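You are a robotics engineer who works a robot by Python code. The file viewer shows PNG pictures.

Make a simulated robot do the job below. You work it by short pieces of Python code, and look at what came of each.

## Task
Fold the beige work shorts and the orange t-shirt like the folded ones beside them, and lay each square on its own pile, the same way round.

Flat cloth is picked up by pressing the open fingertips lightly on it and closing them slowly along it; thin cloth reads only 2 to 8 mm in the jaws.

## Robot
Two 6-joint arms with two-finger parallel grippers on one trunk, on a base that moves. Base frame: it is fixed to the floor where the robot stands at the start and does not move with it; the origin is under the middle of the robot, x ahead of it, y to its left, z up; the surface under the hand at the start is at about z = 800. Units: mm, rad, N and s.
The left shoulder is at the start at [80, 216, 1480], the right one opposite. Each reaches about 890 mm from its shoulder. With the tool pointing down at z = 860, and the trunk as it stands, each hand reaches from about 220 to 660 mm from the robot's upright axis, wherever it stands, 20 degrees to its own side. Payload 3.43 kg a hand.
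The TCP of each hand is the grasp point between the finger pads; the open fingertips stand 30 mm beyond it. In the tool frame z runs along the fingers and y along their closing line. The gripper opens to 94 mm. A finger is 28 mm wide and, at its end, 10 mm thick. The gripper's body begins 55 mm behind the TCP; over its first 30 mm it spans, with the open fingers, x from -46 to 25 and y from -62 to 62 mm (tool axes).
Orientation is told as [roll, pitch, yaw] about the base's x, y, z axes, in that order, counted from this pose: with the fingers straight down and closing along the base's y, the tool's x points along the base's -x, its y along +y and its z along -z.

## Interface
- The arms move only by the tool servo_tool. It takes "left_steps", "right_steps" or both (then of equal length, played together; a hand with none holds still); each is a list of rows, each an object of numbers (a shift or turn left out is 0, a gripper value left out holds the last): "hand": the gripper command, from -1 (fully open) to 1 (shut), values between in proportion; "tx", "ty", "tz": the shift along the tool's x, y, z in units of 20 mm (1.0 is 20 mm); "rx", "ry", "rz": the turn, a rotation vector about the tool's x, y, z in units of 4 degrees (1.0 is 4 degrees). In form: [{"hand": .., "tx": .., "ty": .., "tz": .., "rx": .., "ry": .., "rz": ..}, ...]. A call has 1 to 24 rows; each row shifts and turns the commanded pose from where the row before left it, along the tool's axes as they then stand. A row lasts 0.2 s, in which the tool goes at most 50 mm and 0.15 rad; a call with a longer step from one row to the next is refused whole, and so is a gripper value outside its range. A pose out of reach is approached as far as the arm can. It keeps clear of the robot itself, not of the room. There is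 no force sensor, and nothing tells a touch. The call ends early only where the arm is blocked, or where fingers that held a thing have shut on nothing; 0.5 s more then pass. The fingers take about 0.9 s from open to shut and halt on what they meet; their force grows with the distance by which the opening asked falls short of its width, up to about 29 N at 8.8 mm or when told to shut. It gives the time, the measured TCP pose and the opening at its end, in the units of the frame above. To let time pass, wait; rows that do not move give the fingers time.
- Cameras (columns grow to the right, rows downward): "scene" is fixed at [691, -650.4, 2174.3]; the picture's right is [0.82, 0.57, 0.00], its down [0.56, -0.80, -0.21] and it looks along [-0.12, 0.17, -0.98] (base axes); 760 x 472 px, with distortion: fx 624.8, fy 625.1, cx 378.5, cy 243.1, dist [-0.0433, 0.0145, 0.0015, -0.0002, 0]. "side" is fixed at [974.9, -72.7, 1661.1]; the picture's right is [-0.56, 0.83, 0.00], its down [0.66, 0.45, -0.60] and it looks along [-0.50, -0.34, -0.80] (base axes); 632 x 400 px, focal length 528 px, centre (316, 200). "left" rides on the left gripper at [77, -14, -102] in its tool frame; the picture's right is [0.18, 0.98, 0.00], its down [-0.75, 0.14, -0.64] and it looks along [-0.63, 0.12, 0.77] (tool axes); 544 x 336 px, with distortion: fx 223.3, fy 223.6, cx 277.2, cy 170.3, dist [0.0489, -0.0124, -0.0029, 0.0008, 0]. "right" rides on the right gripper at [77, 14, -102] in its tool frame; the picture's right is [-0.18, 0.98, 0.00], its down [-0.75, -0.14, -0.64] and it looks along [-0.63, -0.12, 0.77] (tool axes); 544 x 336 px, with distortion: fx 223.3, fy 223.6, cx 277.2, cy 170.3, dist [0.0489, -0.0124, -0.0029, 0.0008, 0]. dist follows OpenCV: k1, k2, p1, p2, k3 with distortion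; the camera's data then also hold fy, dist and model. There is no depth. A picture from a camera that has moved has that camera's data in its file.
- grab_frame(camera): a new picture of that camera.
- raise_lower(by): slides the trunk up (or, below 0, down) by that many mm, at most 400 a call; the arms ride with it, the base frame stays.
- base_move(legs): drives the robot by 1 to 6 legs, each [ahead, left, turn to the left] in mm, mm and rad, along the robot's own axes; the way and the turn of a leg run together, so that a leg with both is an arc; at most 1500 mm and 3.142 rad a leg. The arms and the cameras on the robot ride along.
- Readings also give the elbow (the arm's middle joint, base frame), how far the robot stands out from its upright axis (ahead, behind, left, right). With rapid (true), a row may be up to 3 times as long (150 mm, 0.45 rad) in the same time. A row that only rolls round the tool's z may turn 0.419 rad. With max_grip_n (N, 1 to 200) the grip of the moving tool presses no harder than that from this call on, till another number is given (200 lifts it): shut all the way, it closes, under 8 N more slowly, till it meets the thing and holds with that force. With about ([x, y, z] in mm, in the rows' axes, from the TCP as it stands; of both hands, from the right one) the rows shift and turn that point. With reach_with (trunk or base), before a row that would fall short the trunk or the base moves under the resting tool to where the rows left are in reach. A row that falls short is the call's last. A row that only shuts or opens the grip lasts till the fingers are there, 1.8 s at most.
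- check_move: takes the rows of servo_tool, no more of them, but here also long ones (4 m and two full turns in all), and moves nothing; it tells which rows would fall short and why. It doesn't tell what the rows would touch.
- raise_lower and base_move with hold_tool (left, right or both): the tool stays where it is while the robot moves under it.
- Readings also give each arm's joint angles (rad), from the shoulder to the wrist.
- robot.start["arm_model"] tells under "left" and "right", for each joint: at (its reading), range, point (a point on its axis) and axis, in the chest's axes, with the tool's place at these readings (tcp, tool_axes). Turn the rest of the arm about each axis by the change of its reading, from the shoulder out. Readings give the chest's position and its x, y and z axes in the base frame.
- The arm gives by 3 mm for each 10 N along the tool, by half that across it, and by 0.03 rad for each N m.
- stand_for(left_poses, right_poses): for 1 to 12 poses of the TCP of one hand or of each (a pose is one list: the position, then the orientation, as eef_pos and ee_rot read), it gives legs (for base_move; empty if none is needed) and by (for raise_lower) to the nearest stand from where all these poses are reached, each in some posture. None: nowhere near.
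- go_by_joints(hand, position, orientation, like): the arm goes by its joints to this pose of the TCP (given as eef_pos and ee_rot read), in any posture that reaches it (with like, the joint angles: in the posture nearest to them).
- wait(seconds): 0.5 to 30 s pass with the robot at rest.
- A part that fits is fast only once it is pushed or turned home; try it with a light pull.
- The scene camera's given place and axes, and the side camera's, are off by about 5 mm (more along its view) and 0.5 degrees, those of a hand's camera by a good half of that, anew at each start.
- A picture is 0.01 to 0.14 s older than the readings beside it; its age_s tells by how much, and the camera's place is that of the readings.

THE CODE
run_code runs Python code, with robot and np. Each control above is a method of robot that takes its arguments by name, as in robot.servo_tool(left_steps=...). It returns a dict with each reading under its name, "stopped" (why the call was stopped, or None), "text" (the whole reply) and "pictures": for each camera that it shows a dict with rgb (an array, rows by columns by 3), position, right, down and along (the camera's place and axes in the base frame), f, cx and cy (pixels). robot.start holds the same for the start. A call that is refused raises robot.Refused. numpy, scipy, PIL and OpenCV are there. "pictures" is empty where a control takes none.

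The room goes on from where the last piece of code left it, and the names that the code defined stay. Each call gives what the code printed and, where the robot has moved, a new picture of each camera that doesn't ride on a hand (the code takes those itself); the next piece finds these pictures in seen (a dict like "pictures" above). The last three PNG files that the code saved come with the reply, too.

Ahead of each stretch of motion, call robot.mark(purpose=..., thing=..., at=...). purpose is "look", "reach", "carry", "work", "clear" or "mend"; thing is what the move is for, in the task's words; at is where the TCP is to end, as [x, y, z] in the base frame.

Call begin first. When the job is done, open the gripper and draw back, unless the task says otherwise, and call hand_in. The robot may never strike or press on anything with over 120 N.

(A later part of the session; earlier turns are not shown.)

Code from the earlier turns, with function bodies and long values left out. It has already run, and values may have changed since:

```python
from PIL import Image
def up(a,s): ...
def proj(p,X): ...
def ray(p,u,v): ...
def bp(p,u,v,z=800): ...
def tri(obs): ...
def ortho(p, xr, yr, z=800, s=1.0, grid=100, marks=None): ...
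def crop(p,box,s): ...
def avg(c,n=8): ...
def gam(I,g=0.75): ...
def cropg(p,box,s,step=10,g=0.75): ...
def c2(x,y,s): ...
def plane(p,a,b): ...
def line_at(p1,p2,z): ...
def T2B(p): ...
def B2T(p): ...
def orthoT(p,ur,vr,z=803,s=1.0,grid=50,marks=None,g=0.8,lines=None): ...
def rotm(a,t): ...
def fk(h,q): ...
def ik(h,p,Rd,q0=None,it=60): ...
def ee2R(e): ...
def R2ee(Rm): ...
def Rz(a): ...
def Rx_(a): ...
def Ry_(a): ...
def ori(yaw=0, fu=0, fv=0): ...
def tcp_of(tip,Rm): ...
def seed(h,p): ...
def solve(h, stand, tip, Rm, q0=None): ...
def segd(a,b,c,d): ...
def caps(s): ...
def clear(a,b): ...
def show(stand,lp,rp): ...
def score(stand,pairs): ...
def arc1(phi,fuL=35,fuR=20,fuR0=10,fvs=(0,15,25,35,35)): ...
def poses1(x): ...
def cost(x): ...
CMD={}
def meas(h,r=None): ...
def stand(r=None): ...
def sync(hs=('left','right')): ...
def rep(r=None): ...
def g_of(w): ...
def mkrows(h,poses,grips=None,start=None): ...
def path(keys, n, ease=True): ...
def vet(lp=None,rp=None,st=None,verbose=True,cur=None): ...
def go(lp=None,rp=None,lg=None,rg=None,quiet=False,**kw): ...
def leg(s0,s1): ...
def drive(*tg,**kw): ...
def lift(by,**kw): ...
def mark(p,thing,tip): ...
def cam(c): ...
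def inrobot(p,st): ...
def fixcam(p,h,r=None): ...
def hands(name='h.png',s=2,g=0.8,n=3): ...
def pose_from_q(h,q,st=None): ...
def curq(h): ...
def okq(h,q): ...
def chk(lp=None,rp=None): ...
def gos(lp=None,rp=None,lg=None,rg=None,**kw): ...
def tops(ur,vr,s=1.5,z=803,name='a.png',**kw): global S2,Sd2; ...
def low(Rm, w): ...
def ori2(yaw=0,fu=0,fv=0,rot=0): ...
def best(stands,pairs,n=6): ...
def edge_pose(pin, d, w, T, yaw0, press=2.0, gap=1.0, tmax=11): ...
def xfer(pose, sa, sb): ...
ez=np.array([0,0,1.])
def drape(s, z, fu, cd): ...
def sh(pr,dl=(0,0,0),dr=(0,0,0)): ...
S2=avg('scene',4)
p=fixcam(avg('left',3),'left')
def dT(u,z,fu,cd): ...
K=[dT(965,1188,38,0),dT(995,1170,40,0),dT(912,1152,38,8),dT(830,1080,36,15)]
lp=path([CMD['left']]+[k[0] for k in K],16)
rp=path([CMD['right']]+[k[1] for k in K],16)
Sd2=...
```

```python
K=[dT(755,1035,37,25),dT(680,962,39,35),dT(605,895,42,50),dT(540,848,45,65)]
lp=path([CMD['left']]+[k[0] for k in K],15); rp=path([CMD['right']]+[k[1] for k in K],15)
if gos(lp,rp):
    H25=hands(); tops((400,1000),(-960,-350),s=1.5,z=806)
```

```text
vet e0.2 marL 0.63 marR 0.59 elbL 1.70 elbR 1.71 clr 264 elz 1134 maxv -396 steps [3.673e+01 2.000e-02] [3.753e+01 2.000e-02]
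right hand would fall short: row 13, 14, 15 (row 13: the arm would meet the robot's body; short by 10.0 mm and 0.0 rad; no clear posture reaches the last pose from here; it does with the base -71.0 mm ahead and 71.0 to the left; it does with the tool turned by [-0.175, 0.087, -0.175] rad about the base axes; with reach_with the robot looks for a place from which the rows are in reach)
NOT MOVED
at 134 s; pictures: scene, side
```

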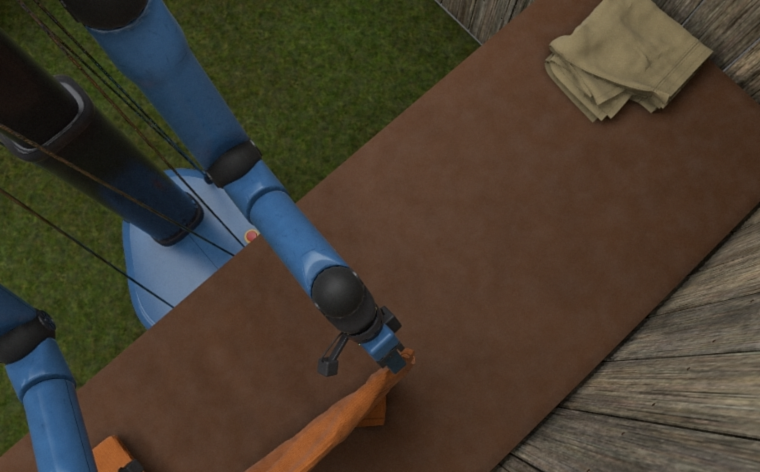

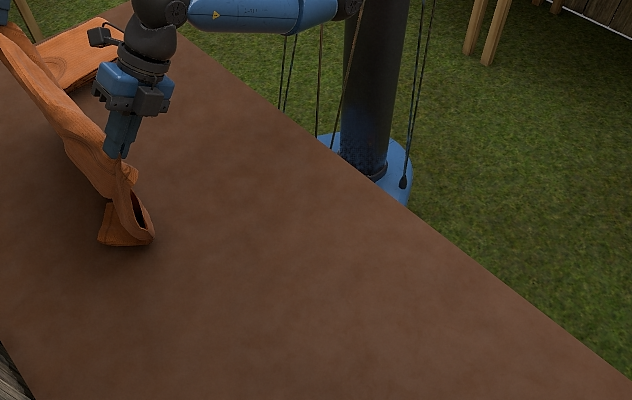

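```python
def dT(u,z,fu,cd,fuR=None,fvR=14):
    c=np.array([np.sin(np.radians(cd)),0,-np.cos(np.radians(cd))])
    return (np.array([u,-452,z]),ori(90,fu)),(np.array([u,-873,z])-14*c,ori(0,fu if fuR is None else fuR,fvR))
for fuL,fuR,fvR in [(45,35,0),(45,30,5),(45,25,10),(40,20,14),(45,40,-5)]:
    K=[dT(680,962,39,35,(36+fuR)/2,(14+fvR)/2),dT(540,848,fuL,65,fuR,fvR),dT(505,822,fuL,75,fuR,fvR),dT(470,860,fuL-5,75,fuR-5,fvR)]
    lp=path([CMD['left']]+[k[0] for k in K],16); rp=path([CMD['right']]+[k[1] for k in K],16)
    print(fuL,fuR,fvR,chk(lp,rp))
```

```text
45 35 0 True
right hand would fall short: row 15, 16 (row 15: the arm would meet the robot's body; short by 5.0 mm and 0.0 rad; no clear posture reaches the last pose from here; it does with the base -100.0 mm ahead and 0.0 to the left; it does with the tool turned by [-0.227, 0.07, -0.105] rad about the base axes; with reach_with the robot looks for a place from which the rows are in reach)
45 30 5 False
right hand would fall short: row 13, 14, 15, 16 (row 13: the arm would meet the robot's body; short by 12.0 mm and 0.017 rad; no clear posture reaches the last pose from here; it does with the base -71.0 mm ahead and 71.0 to the left; it does with the tool turned by [-0.244, 0.07, -0.087] rad about the base axes; with reach_with the robot looks for a place from which the rows are in reach)
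45 25 10 False
right hand would fall short: row 12, 13, 14, 15, 16 (row 12: the arm would meet the robot's body; short by 4.0 mm and 0.0 rad; no clear posture reaches the last pose from here; it does with the base -71.0 mm ahead and 71.0 to the left; it does with the tool turned by [-0.244, 0.07, -0.07] rad about the base axes; with reach_with the robot looks for a place from which the rows are in reach)
40 20 14 False
45 40 -5 True
at 134 s; pictures: scene, side
```

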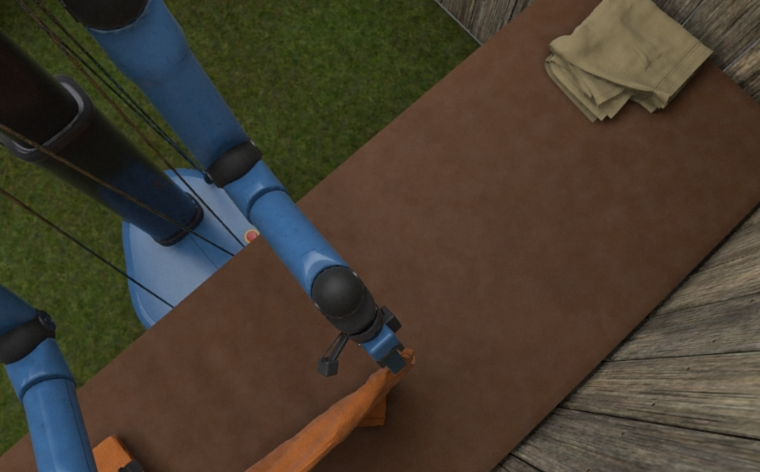

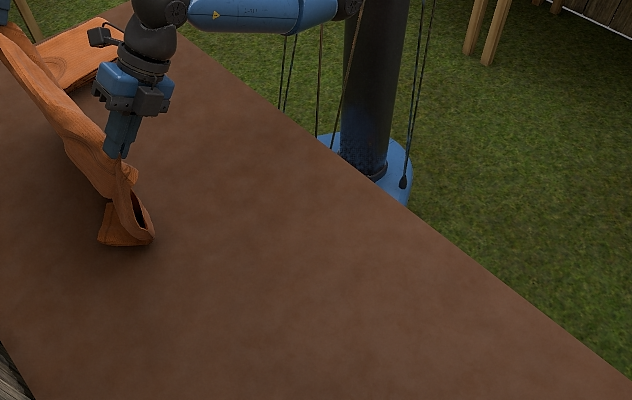

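```python
K=[dT(755,1035,37,25,36,10),dT(680,962,39,35,37,6),dT(605,895,42,50,38,2),dT(540,848,45,65,40,-1)]
lp=path([CMD['left']]+[k[0] for k in K],15); rp=path([CMD['right']]+[k[1] for k in K],15)
if gos(lp,rp):
    H25=hands(); tops((400,1000),(-960,-350),s=1.5,z=806)
```

```text
vet e0.2 marL 0.63 marR 0.58 elbL 1.70 elbR 1.73 clr 242 elz 1134 maxv -396 steps [3.673e+01 2.000e-02] [3.731e+01 2.000e-02]
t 137.9 stop None stand [ 155.  -639.8    0.  1498.5]
  left tip [ 539.4 -450.7  849.5] err [-0.6  1.3  1.5] rot err 0.006 w 3.9 q [-0.187, -0.504, 0.0, 1.714, -0.3, -0.456, 1.974]
  right tip [ 527.2 -872.   854.8] err [-0.1  1.   0.8] rot err 0.008 w 3.3 q [0.096, -0.527, 0.0, 1.785, 0.094, -0.557, -0.161]
at 138 s; pictures: scene, side, h.png, a.png
```

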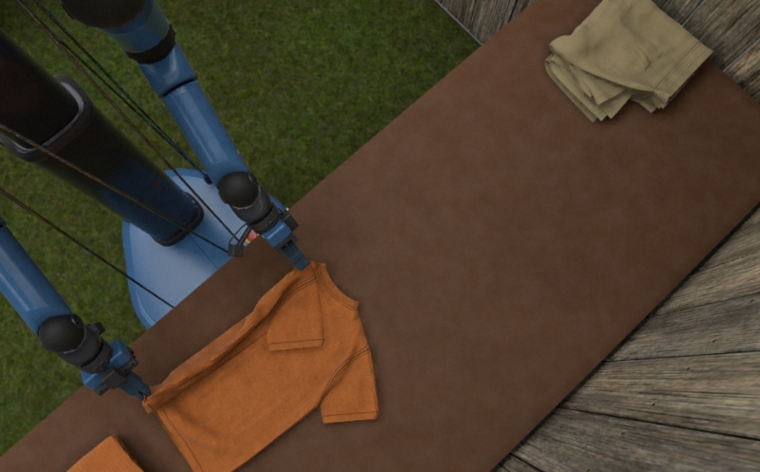

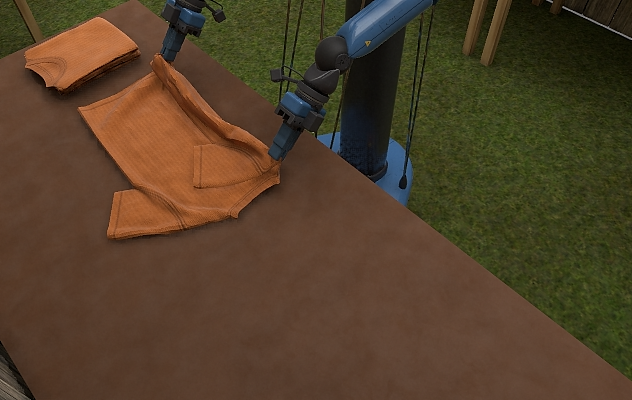

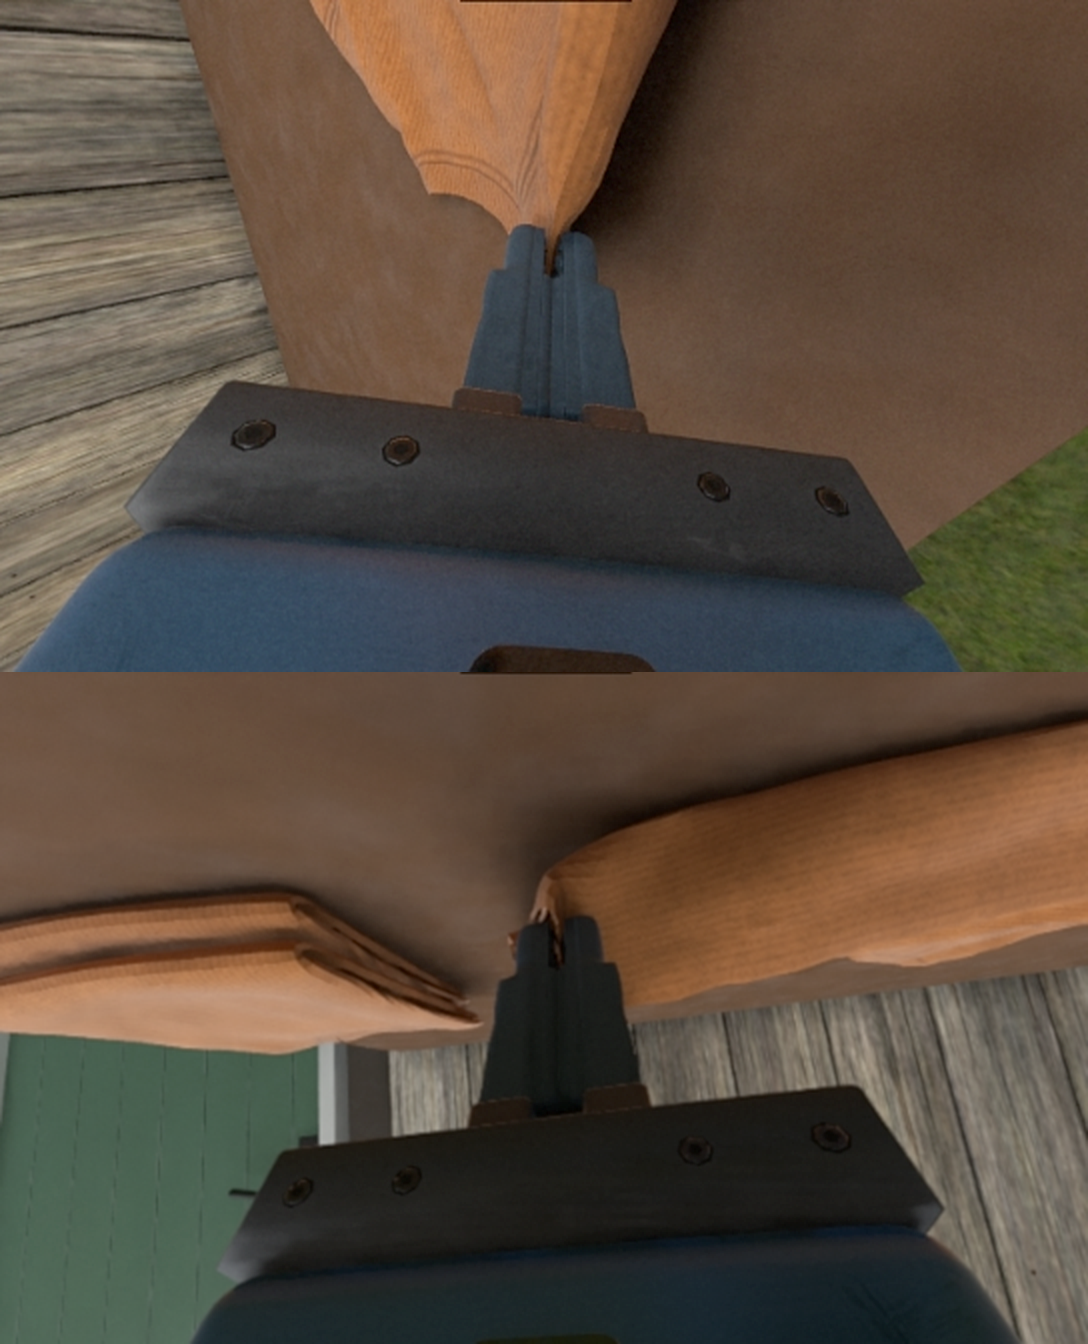

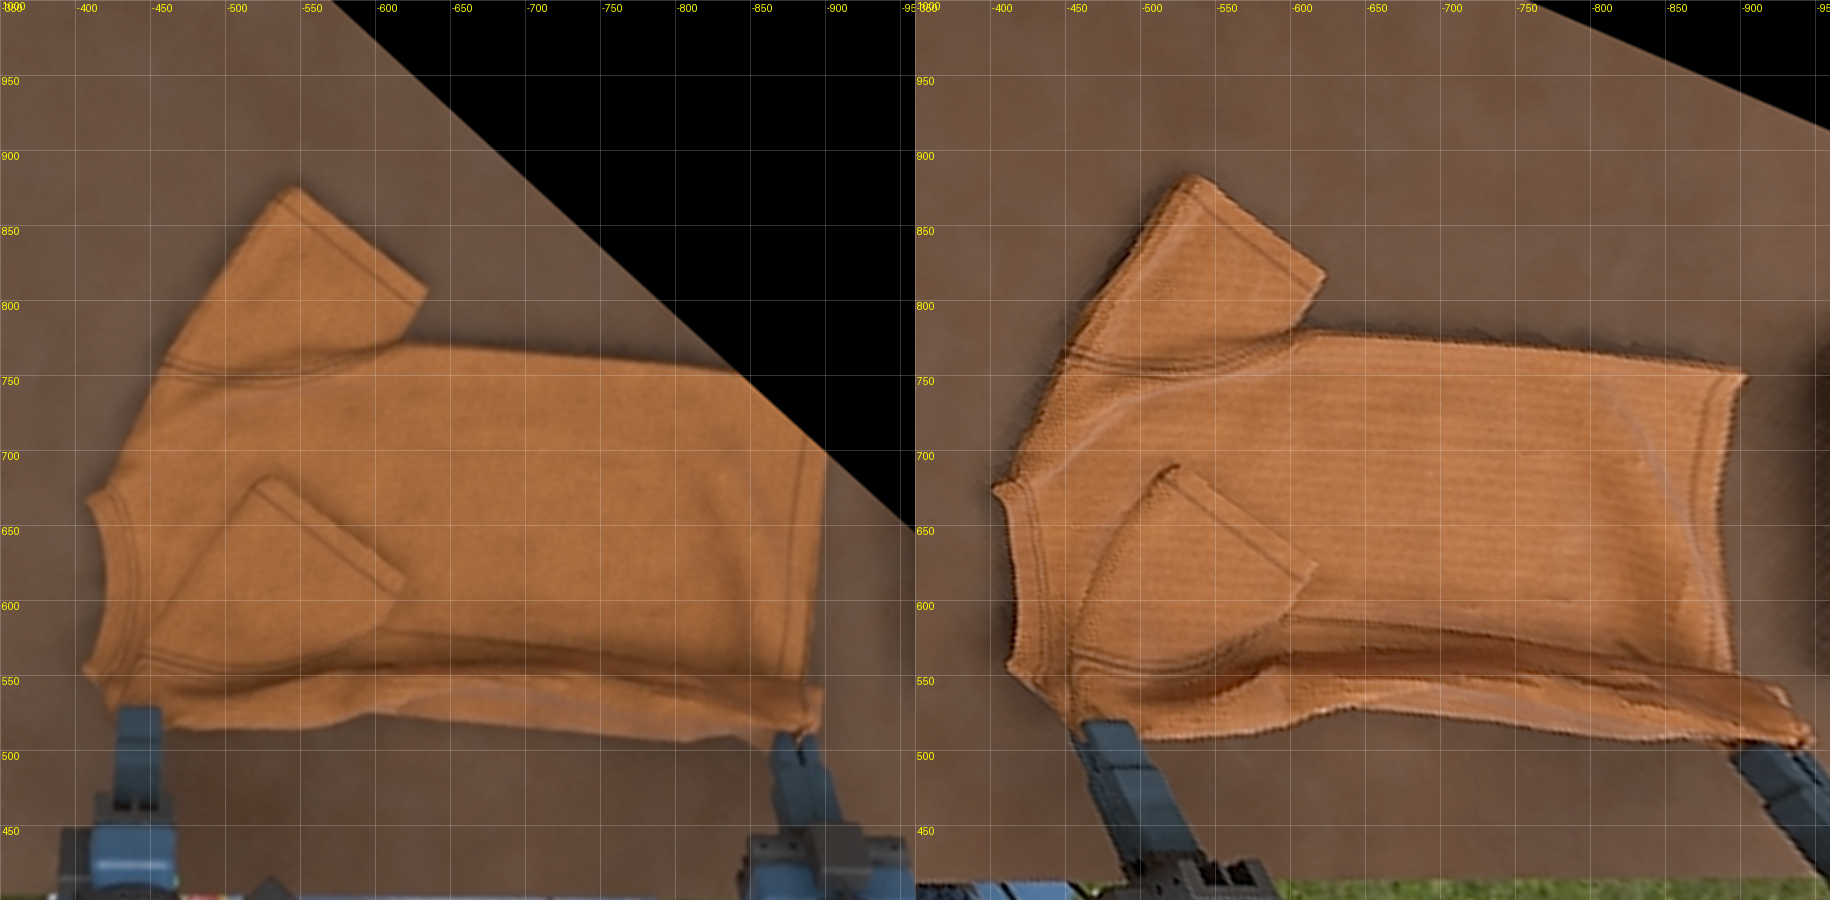

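```python
oL,oR=ori(90,47),ori(0,40,-4)
lp=path([CMD['left'],((512,-452,830),ori(90,46)),((492,-452,817),oL)],6)
rp=path([CMD['right'],((498,-873,834),ori(0,40,-3)),((478,-873,818),oR)],6)
lp2=[((492,-452,818),oL),((491,-452,821),oL),((488,-452,823),oL)]
rp2=[((478,-877,819),oR),((478,-884,820),oR),((478,-890,822),oR)]
lp2+=path([lp2[-1],((466,-452,838),ori(90,44)),((470,-455,895),ori(85,34))],6)
rp2+=path([rp2[-1],((472,-894,845),ori(0,36,-6)),((490,-892,900),ori(0,28,-6))],6)
lg=[1.0]*6+[g_of(w) for w in [16,22,22,22,22,26,32,38,42]]; rg=[1.0]*6+[g_of(w) for w in [16,28,38]+[42]*6]
if gos(lp+lp2,rp+rp2,lg,rg):
    H25=hands(); tops((400,1000),(-960,-350),s=1.5,z=806)
```

```text
vet e0.2 marL 0.44 marR 0.52 elbL 1.59 elbR 1.68 clr 238 elz 1165 maxv -352 steps [24.12  0.08] [23.72  0.06]
t 142.2 stop None stand [ 154.9 -639.8    0.  1498.5]
  left tip [ 471.  -453.5  896.2] err [1.  1.5 1.2] rot err 0.001 w 42.0 q [-0.274, -0.667, 0.0, 2.035, -0.213, -0.801, 1.861]
  right tip [ 490.9 -890.8  899.7] err [ 0.9  1.2 -0.3] rot err 0.007 w 42.0 q [0.099, -0.578, 0.0, 2.047, -0.051, -0.965, -0.108]
at 142 s; pictures: scene, side, h.png, a.png
```

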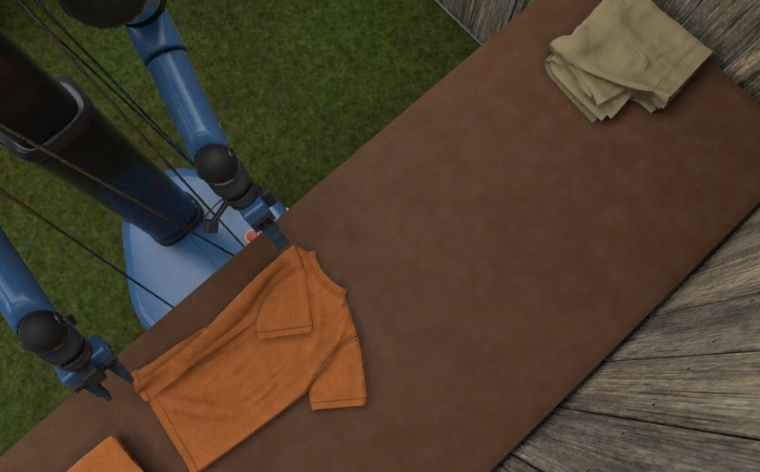

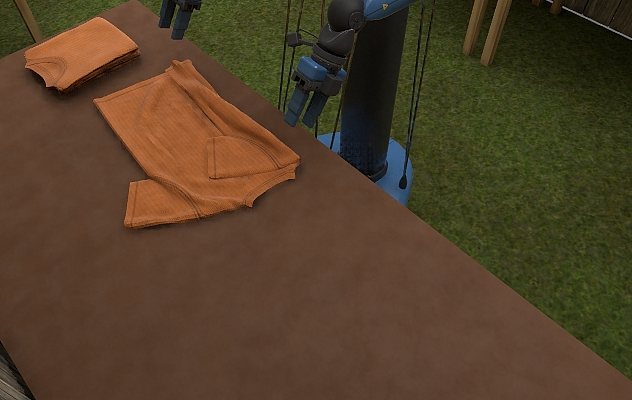

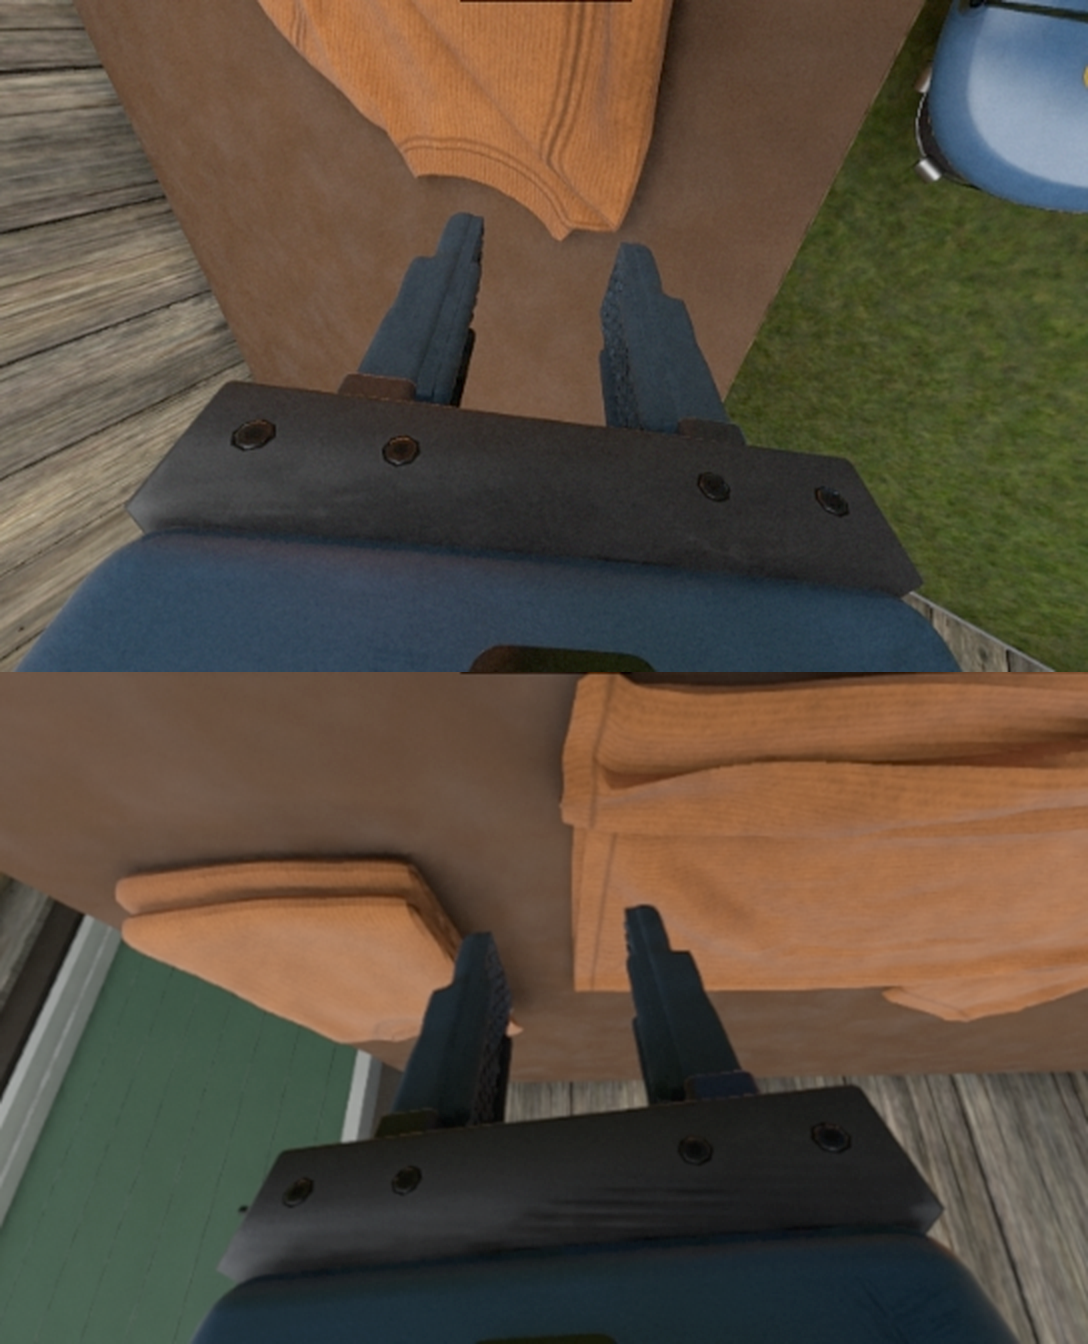

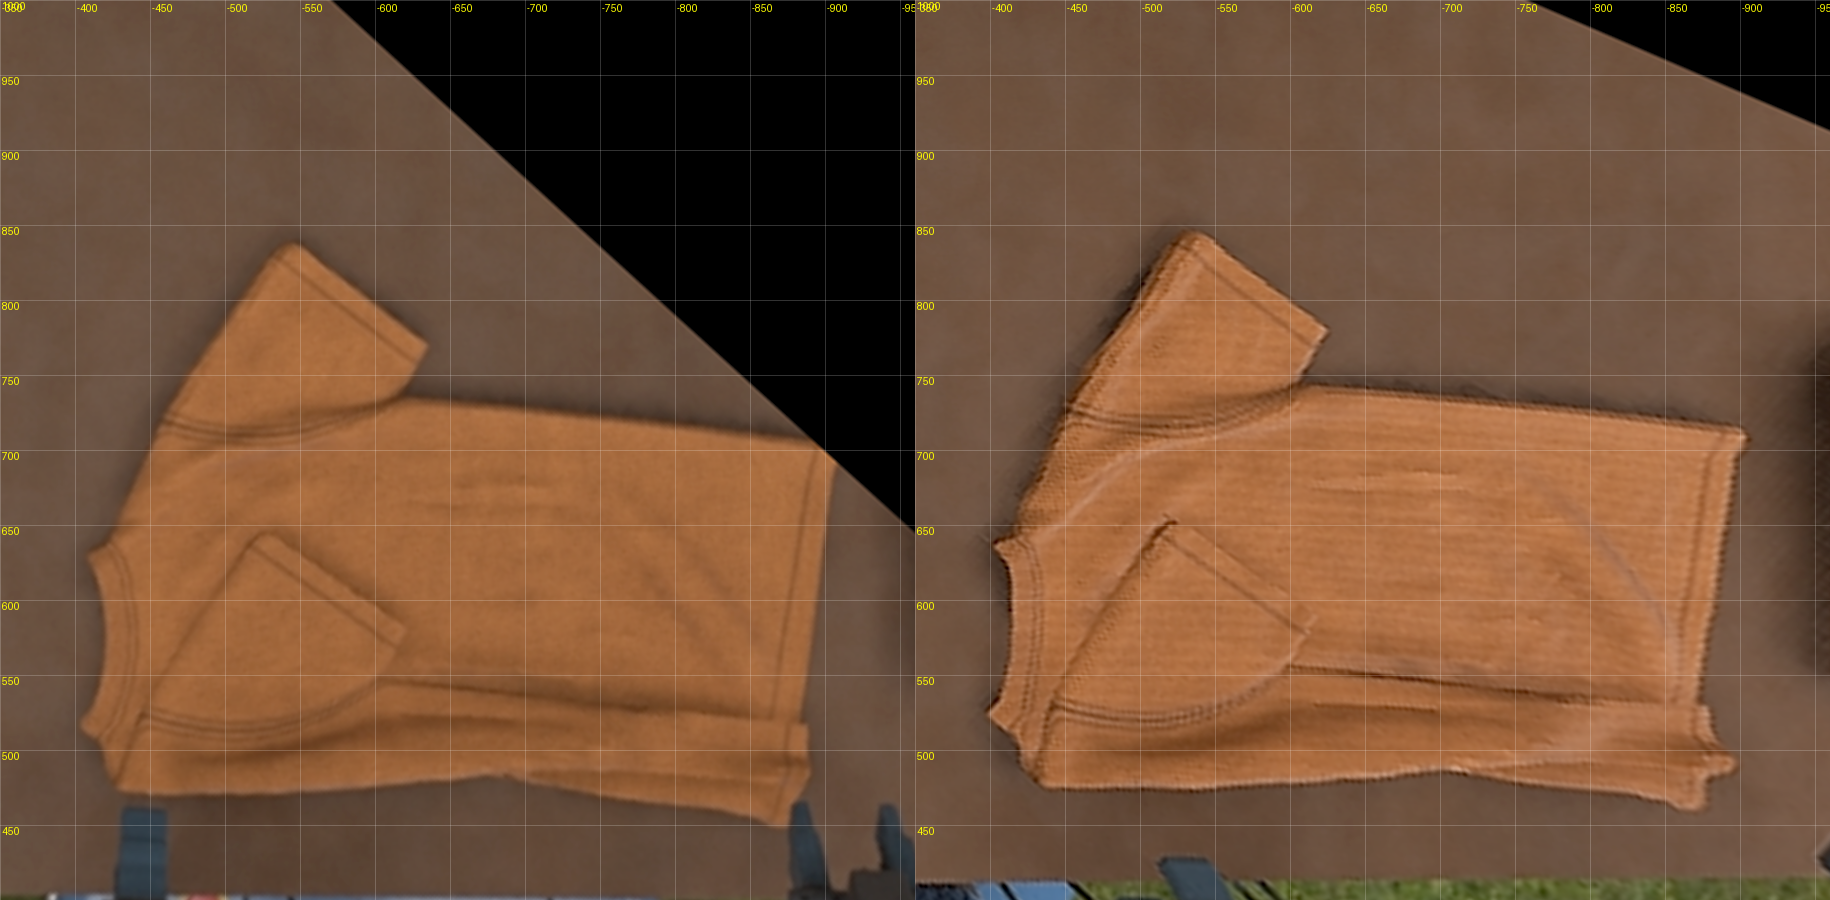

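```python
def unit(a): return np.array([np.cos(np.radians(a)),np.sin(np.radians(a)),0.])
dL,dR=unit(-37),unit(-6)
pinL,pinR=np.array([806,-546.]),np.array([680,-880.])
eL=edge_pose(pinL,dL,42,3.2,53,press=1.5,gap=0); eR=edge_pose(pinR,dR,42,3.2,84,press=1.5,gap=0)
print(eL[0],eR[0],eL[1][:,1].round(2),eR[1][:,1].round(2))
stl=(155,-640,0,1335)
print(show(stl,eL,eR)); print(show(stl,((665,-530,935),ori2(90,20,0,-6)),((625,-874,855),ori2(90,20,0,-6)))); print(show(stl,((521,-513,822),ori2(90,40,0,24)),((570,-868,815),ori2(90,40,0,-6))))
DZ=163
mark('reach','orange t-shirt',eL[0])
lp=path([CMD['left'],((650,-500,975),ori(70,14)),(eL[0]+[0,0,45+DZ],eL[1])],14)
rp=path([CMD['right'],((600,-886,970),ori(42,12,-2)),(eR[0]+[0,0,45+DZ],eR[1])],14)
if gos(lp,rp):
    H26=hands('b.png')
    r=lift(-DZ)
    H27=hands()
    a=orthoT(H27[0],(720,900),(-660,-460),z=803,s=4,grid=20); b=orthoT(H27[1],(600,780),(-940,-740),z=803,s=4,grid=20)
    Image.fromarray(np.hstack([np.array(a),np.array(b)])).save('a.png')
```

```text
[ 822.73242809 -558.60878895  799.57021277] [ 700.8364966  -882.19000404  799.57021277] [-0.8   0.6   0.07] [-0.99  0.1   0.07]
L e4 q[-0.24  1.    0.26 -0.03 -1.32  1.17] m0.23 elz1169 | R e0 q[ 0.06  0.37  1.4   0.   -1.83 -1.52] m0.18 elz1010 | clr 191
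L e0 q[-0.27  0.16  2.1  -0.06 -1.91  1.71] m0.10 elz983 | R e0 q[ 0.03 -0.08  2.1  -0.02 -1.67 -1.51] m0.33 elz971 | clr 192
L e0 q[-0.79 -0.4   2.14 -0.65 -1.47  2.76] m0.19 elz987 | R e0 q[-0.02 -0.48  2.16 -0.09 -0.99 -1.42] m0.40 elz997 | clr 163
vet e0.1 marL 0.25 marR 0.05 elbL 0.64 elbR 1.51 clr 191 elz 1134 maxv -377 steps [36.63  0.08] [23.47  0.14]
t 145.7 stop None stand [ 154.8 -639.6    0.  1498.5]
  left tip [ 823.1 -557.3 1007.9] err [0.4 1.3 0.3] rot err 0.003 w 42.0 q [-0.234, 0.878, 0.0, 0.641, -0.03, -1.581, 1.162]
  right tip [ 700.7 -881.  1008.4] err [-0.1  1.2  0.8] rot err 0.004 w 42.0 q [0.056, 0.382, 0.0, 1.517, 0.002, -1.963, -1.522]
t 148.2 stop None stand [ 154.8 -639.7    0.  1334.9]
  left tip [ 823.9 -557.5  845.9] err [0. 0. 0.] rot err 0.000 w 42.0 q [-0.234, 0.881, 0.0, 0.641, -0.028, -1.583, 1.162]
  right tip [ 701.1 -881.1  846.1] err [0. 0. 0.] rot err 0.000 w 42.0 q [0.056, 0.382, 0.0, 1.518, 0.002, -1.965, -1.522]
at 148 s; pictures: scene, side, b.png, h.png, a.png
```

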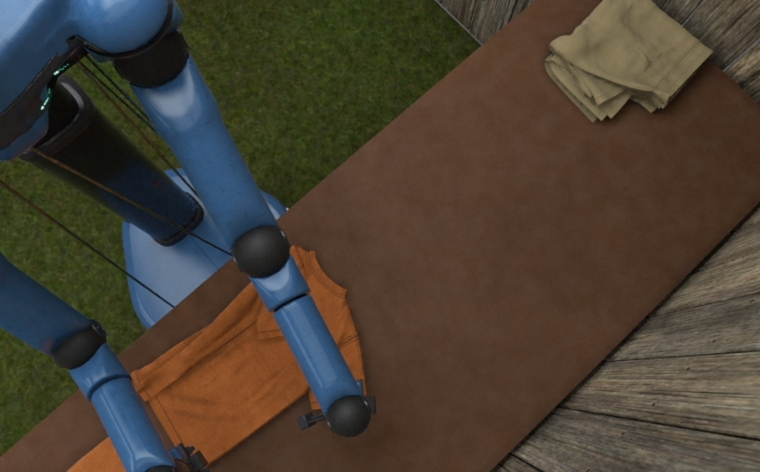

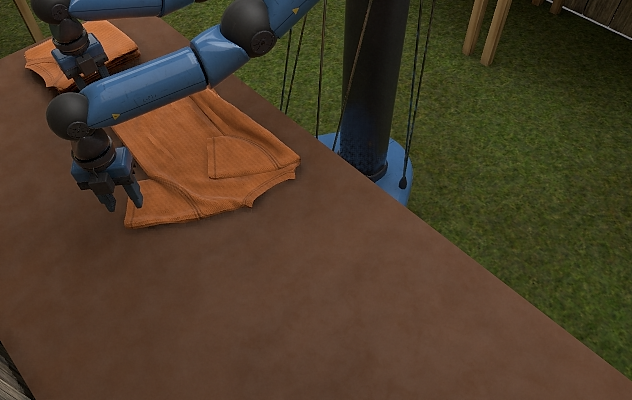

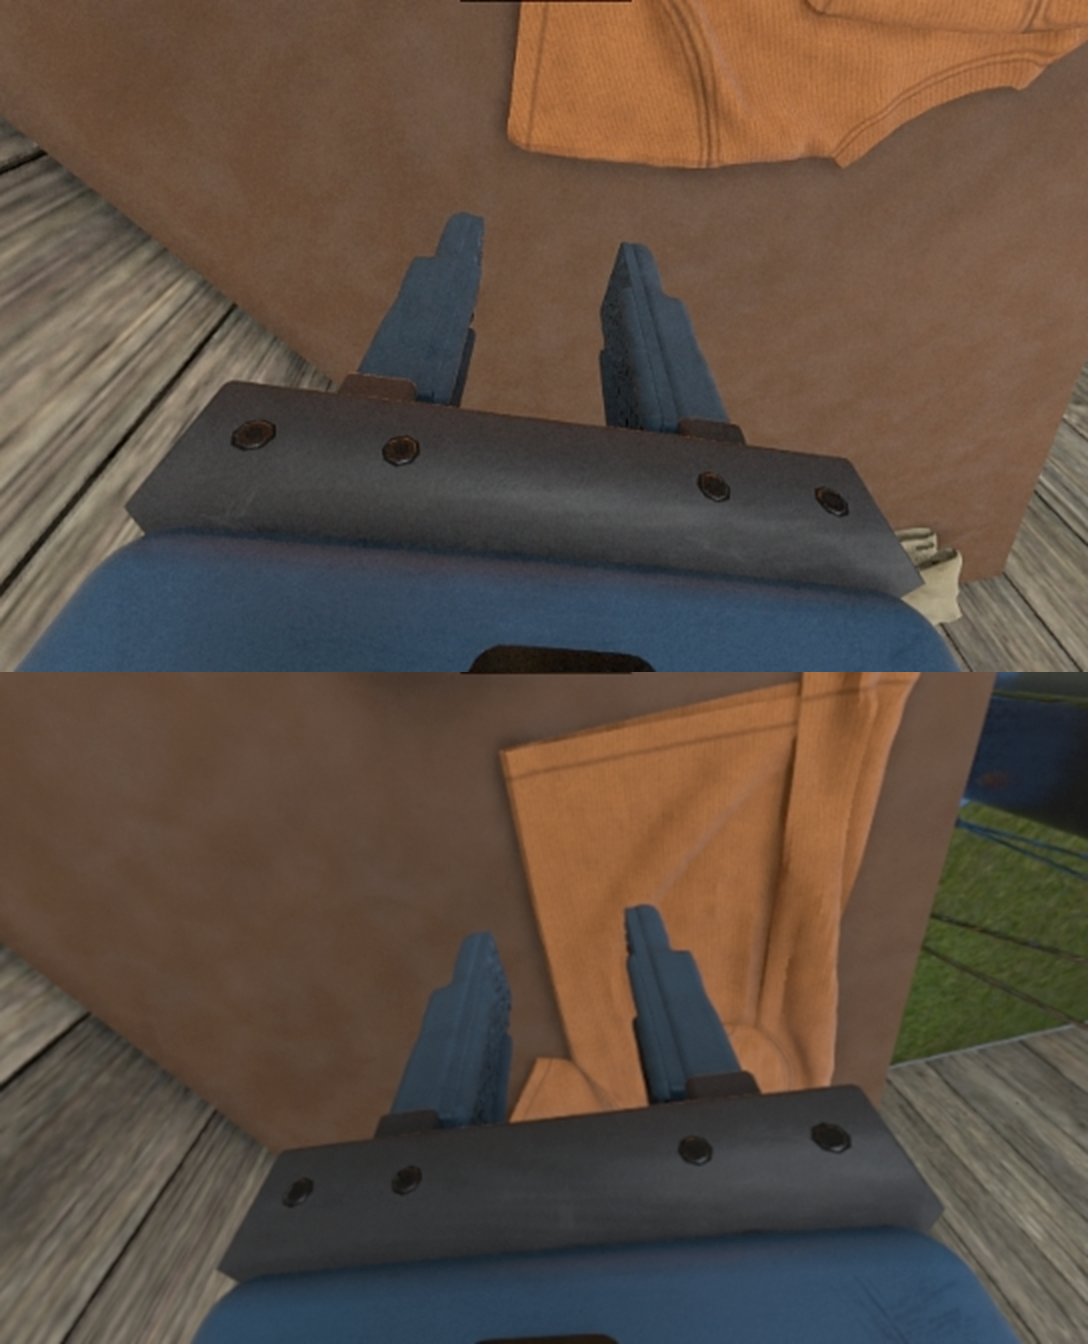

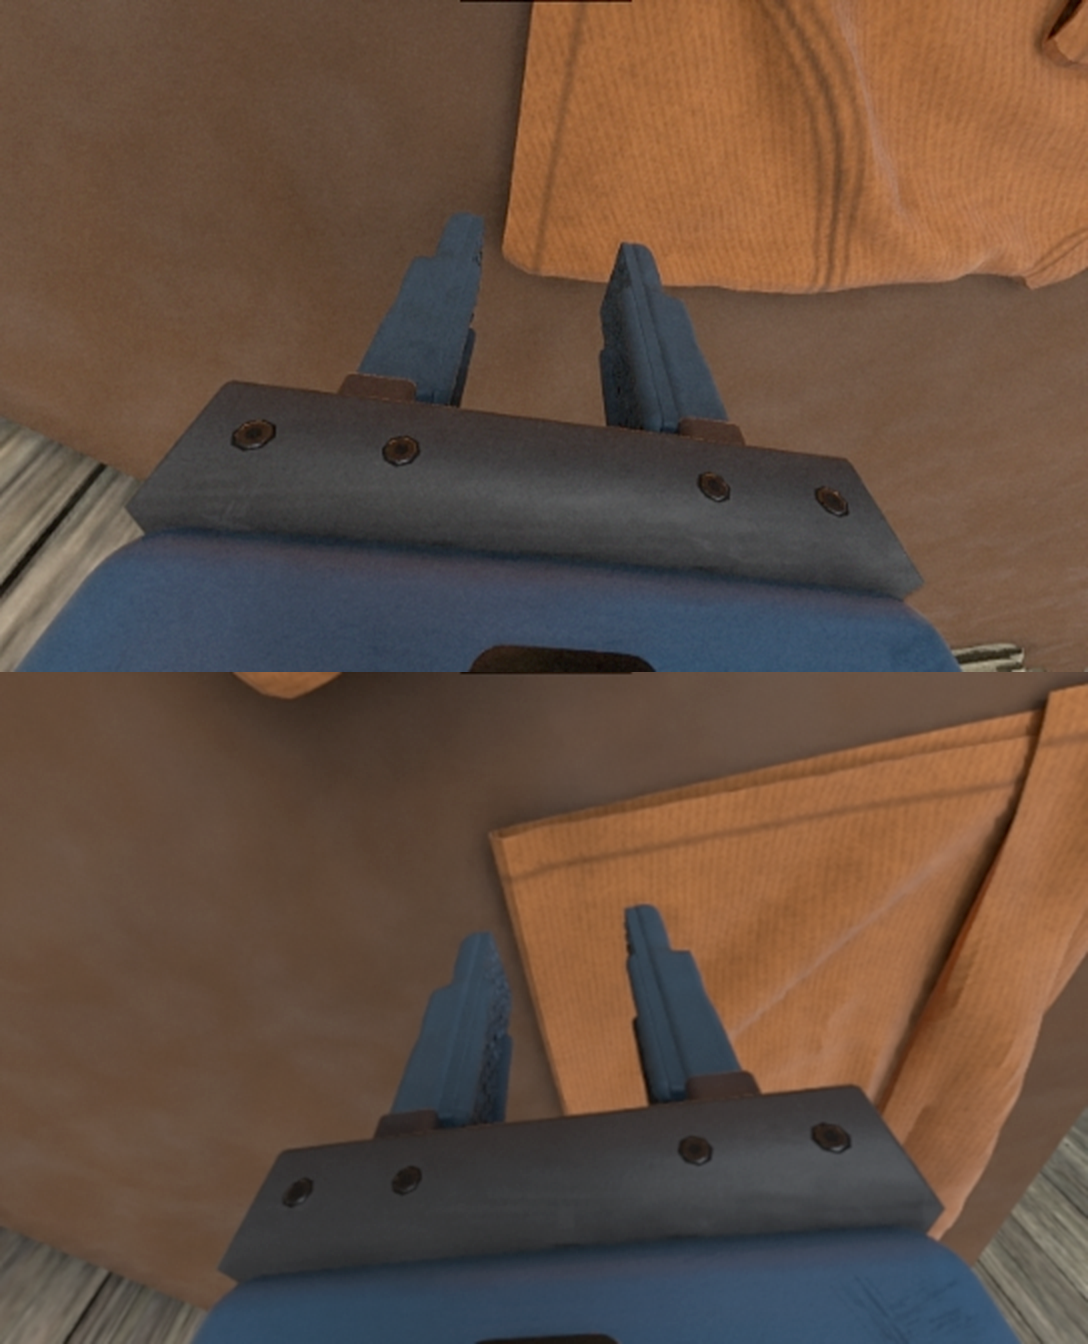

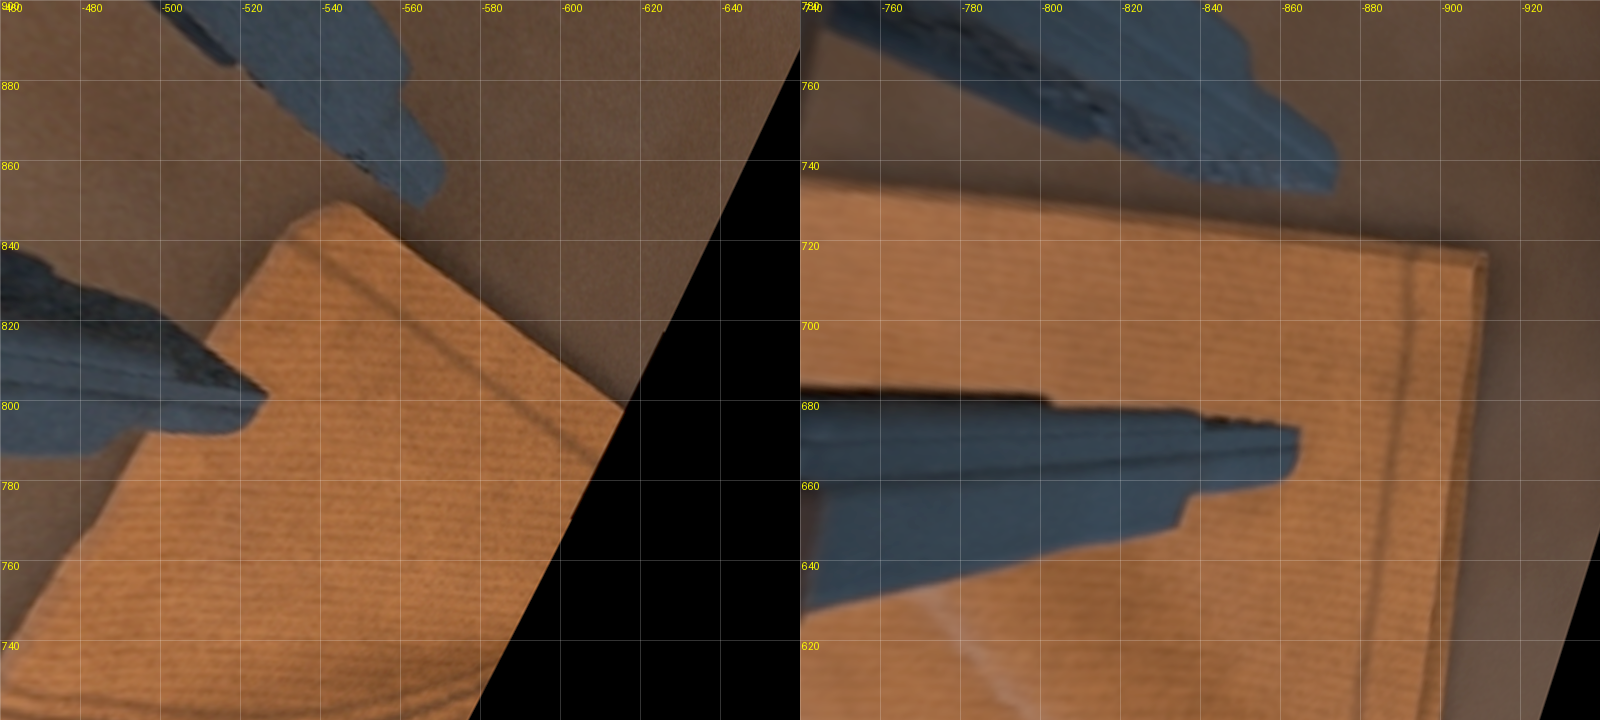

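```python
r=lift(-26)
pinR=np.array([685,-883.])
def epath(pin,d,yaw,T,ws,press=1.2,gap=0,tmax=8): return [edge_pose(pin,d,w,T,yaw,press=press,gap=gap,tmax=tmax) for w in ws]
eL=epath(pinL,dL,53,3.2,[42])[0]; eR=epath(pinR,dR,84,3.2,[42])[0]
lp=path([CMD['left'],(eL[0]+[0,0,3],eL[1])],3)+[eL]; rp=path([CMD['right'],(eR[0]+[0,0,3],eR[1])],3)+[eR]
r=gos(lp,rp)
if r:
    errs=[meas(h)[0][2]-CMD[h][0][2] for h in ('left','right')]; print(errs)
    if min(errs)>0.6 and max(errs)<4:
        ws=[36,30,24,18,12,6,6]; gs=[g_of(w) for w in ws[:-2]]+[1.0,1.0]
        gos(epath(pinL,dL,53,3.2,ws,press=0.9),epath(pinR,dR,84,3.2,ws,press=0.9),gs,gs)
    H28=hands()
```

```text
t 149.0 stop None stand [ 156.3 -639.9    0.  1308.4]
  left tip [ 824.4 -557.4  818.2] err [0. 0. 0.] rot err 0.000 w 42.0 q [-0.234, 0.88, 0.0, 0.642, -0.028, -1.585, 1.162]
  right tip [ 701.7 -881.4  819.8] err [0. 0. 0.] rot err 0.000 w 42.0 q [0.056, 0.382, 0.0, 1.522, 0.002, -1.969, -1.522]
vet e0.1 marL 0.44 marR 0.06 elbL 0.55 elbR 1.45 clr 191 elz 986 maxv -495 steps [6.4 0. ] [7.4 0. ]
t 150.6 stop None stand [ 153.6 -639.3    0.  1309.4]
  left tip [ 820.6 -558.5  801.6] err [-2.1  0.1  1.7] rot err 0.005 w 41.7 q [-0.237, 0.895, 0.0, 0.55, -0.03, -1.508, 1.159]
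  right tip [ 705.7 -885.   802.6] err [-0.1  0.2  2.7] rot err 0.008 w 41.7 q [0.066, 0.387, 0.0, 1.452, 0.005, -1.902, -1.529]
[np.float64(1.6991803727552224), np.float64(2.6856448172725322)]
vet e0.1 marL 0.33 marR 0.04 elbL 0.37 elbR 1.41 clr 194 elz 988 maxv -496 steps [3.   0.03] [3.   0.03]
t 152.2 stop None stand [ 154.6 -639.6    0.  1309.3]
  left tip [ 807.1 -548.   801.6] err [-1.3 -0.2  0.4] rot err 0.009 w 4.2 q [-0.237, 0.892, 0.0, 0.553, -0.059, -1.574, 1.157]
  right tip [ 687.9 -883.1  802.4] err [-0.   0.2  1.2] rot err 0.002 w 6.0 q [0.066, 0.387, 0.0, 1.449, 0.009, -1.977, -1.529]
at 152 s; pictures: scene, side, h.png
```

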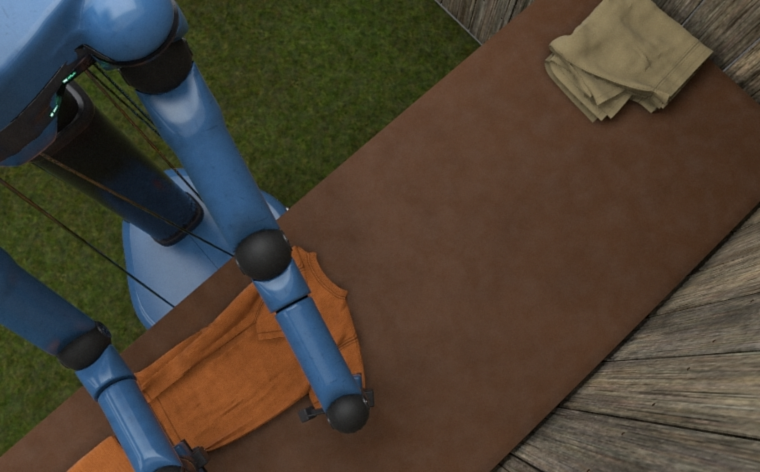

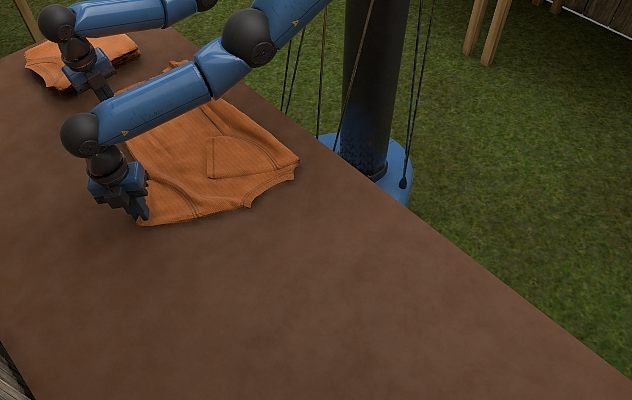

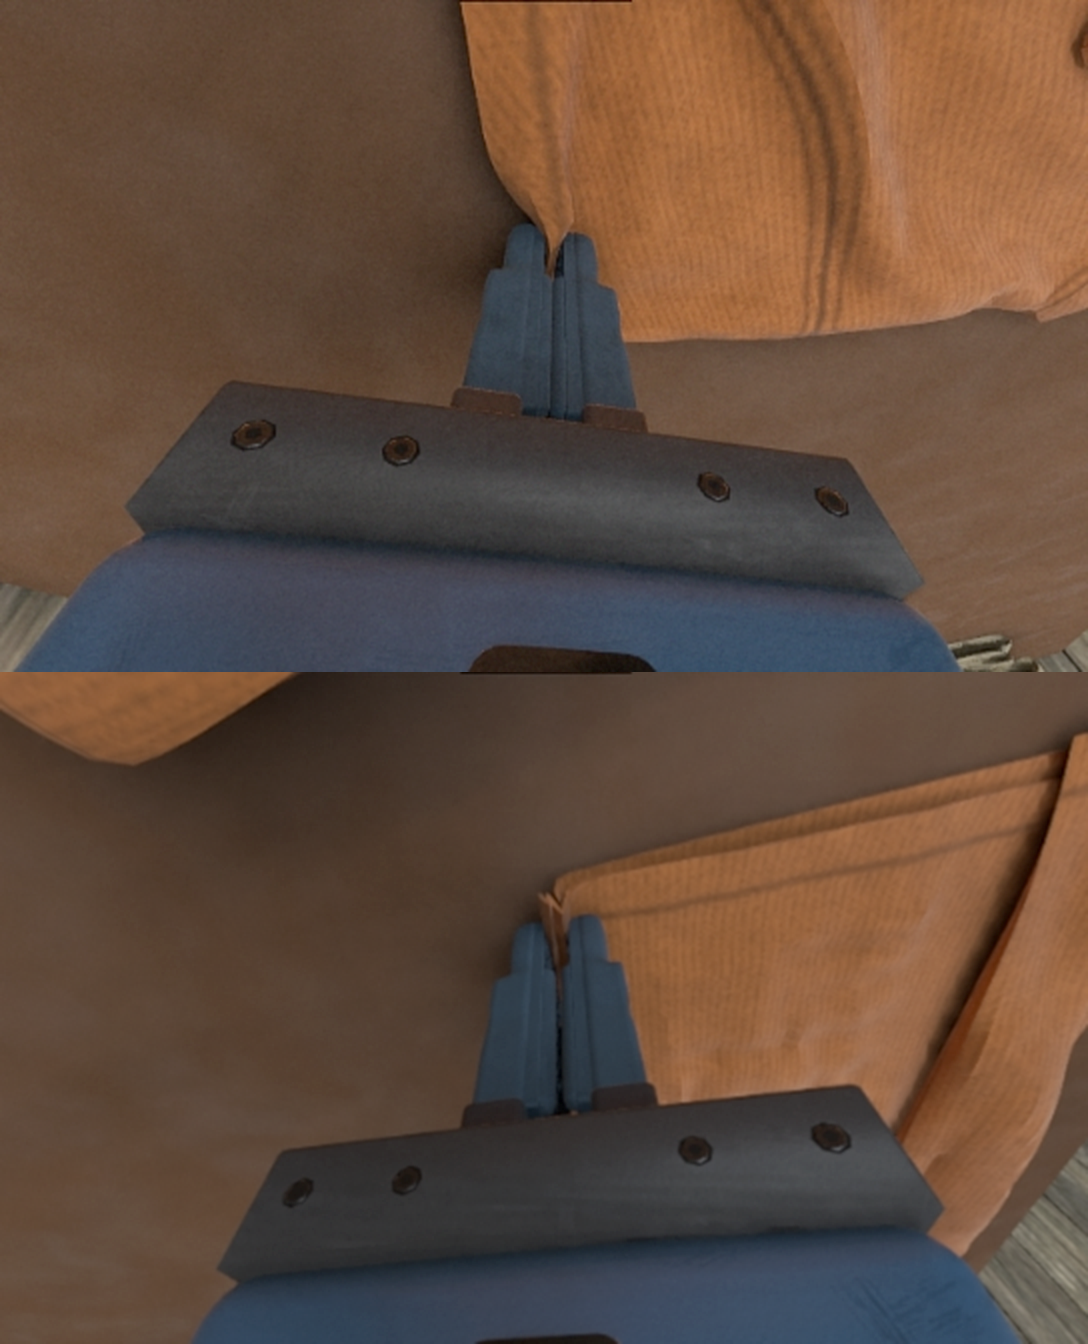

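```python
mark('work','orange t-shirt',(540,-517,824))
n=unit(-6.3); cL=np.array([669,-531,803.]); cR=np.array([640,-878,803.])
def arc2(phi):
    c,s=np.cos(np.radians(phi)),np.sin(np.radians(phi)); f=phi/180
    fu=-8+50*min(1,f*1.35)
    return (cL+n*(139-9*f)*c+ez*(122*s+21*f),ori2(90,fu,0,-37+58*f)),(cR+n*(48-6*f)*c+ez*(44*s+14*f),ori2(90,fu,0,-6))
K=[arc2(p) for p in range(15,181,15)]
lp=path([CMD['left']]+[k[0] for k in K],20); rp=path([CMD['right']]+[k[1] for k in K],20)
print([round(float(np.linalg.norm(a[0]-b[0]))) for a,b in zip(lp,rp)],lp[-1][0],rp[-1][0])
if gos(lp,rp):
    H29=hands(); tops((400,900),(-960,-350),s=1.5,z=808)
```

```text
[357, 357, 357, 357, 357, 357, 357, 357, 357, 358, 358, 359, 360, 361, 361, 361, 362, 362, 362, 361] [ 539.78507579 -516.73453956  824.        ] [ 598.25363987 -873.39115893  817.        ]
vet e0.2 marL 0.07 marR 0.04 elbL 0.71 elbR 1.49 clr 165 elz 945 maxv -355 steps [29.12  0.1 ] [11.12  0.07]
t 156.8 stop None stand [ 154.9 -639.8    0.  1309.3]
  left tip [ 538.8 -515.6  824.6] err [-0.9  1.1  0.6] rot err 0.006 w 3.9 q [-0.75, -0.387, 0.0, 2.199, -0.646, -1.457, 2.644]
  right tip [ 597.1 -874.3  817.1] err [-1.1 -0.9  0.1] rot err 0.004 w 4.5 q [0.014, -0.417, 0.0, 2.192, -0.068, -1.042, -1.47]
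at 157 s; pictures: scene, side, h.png, a.png
```

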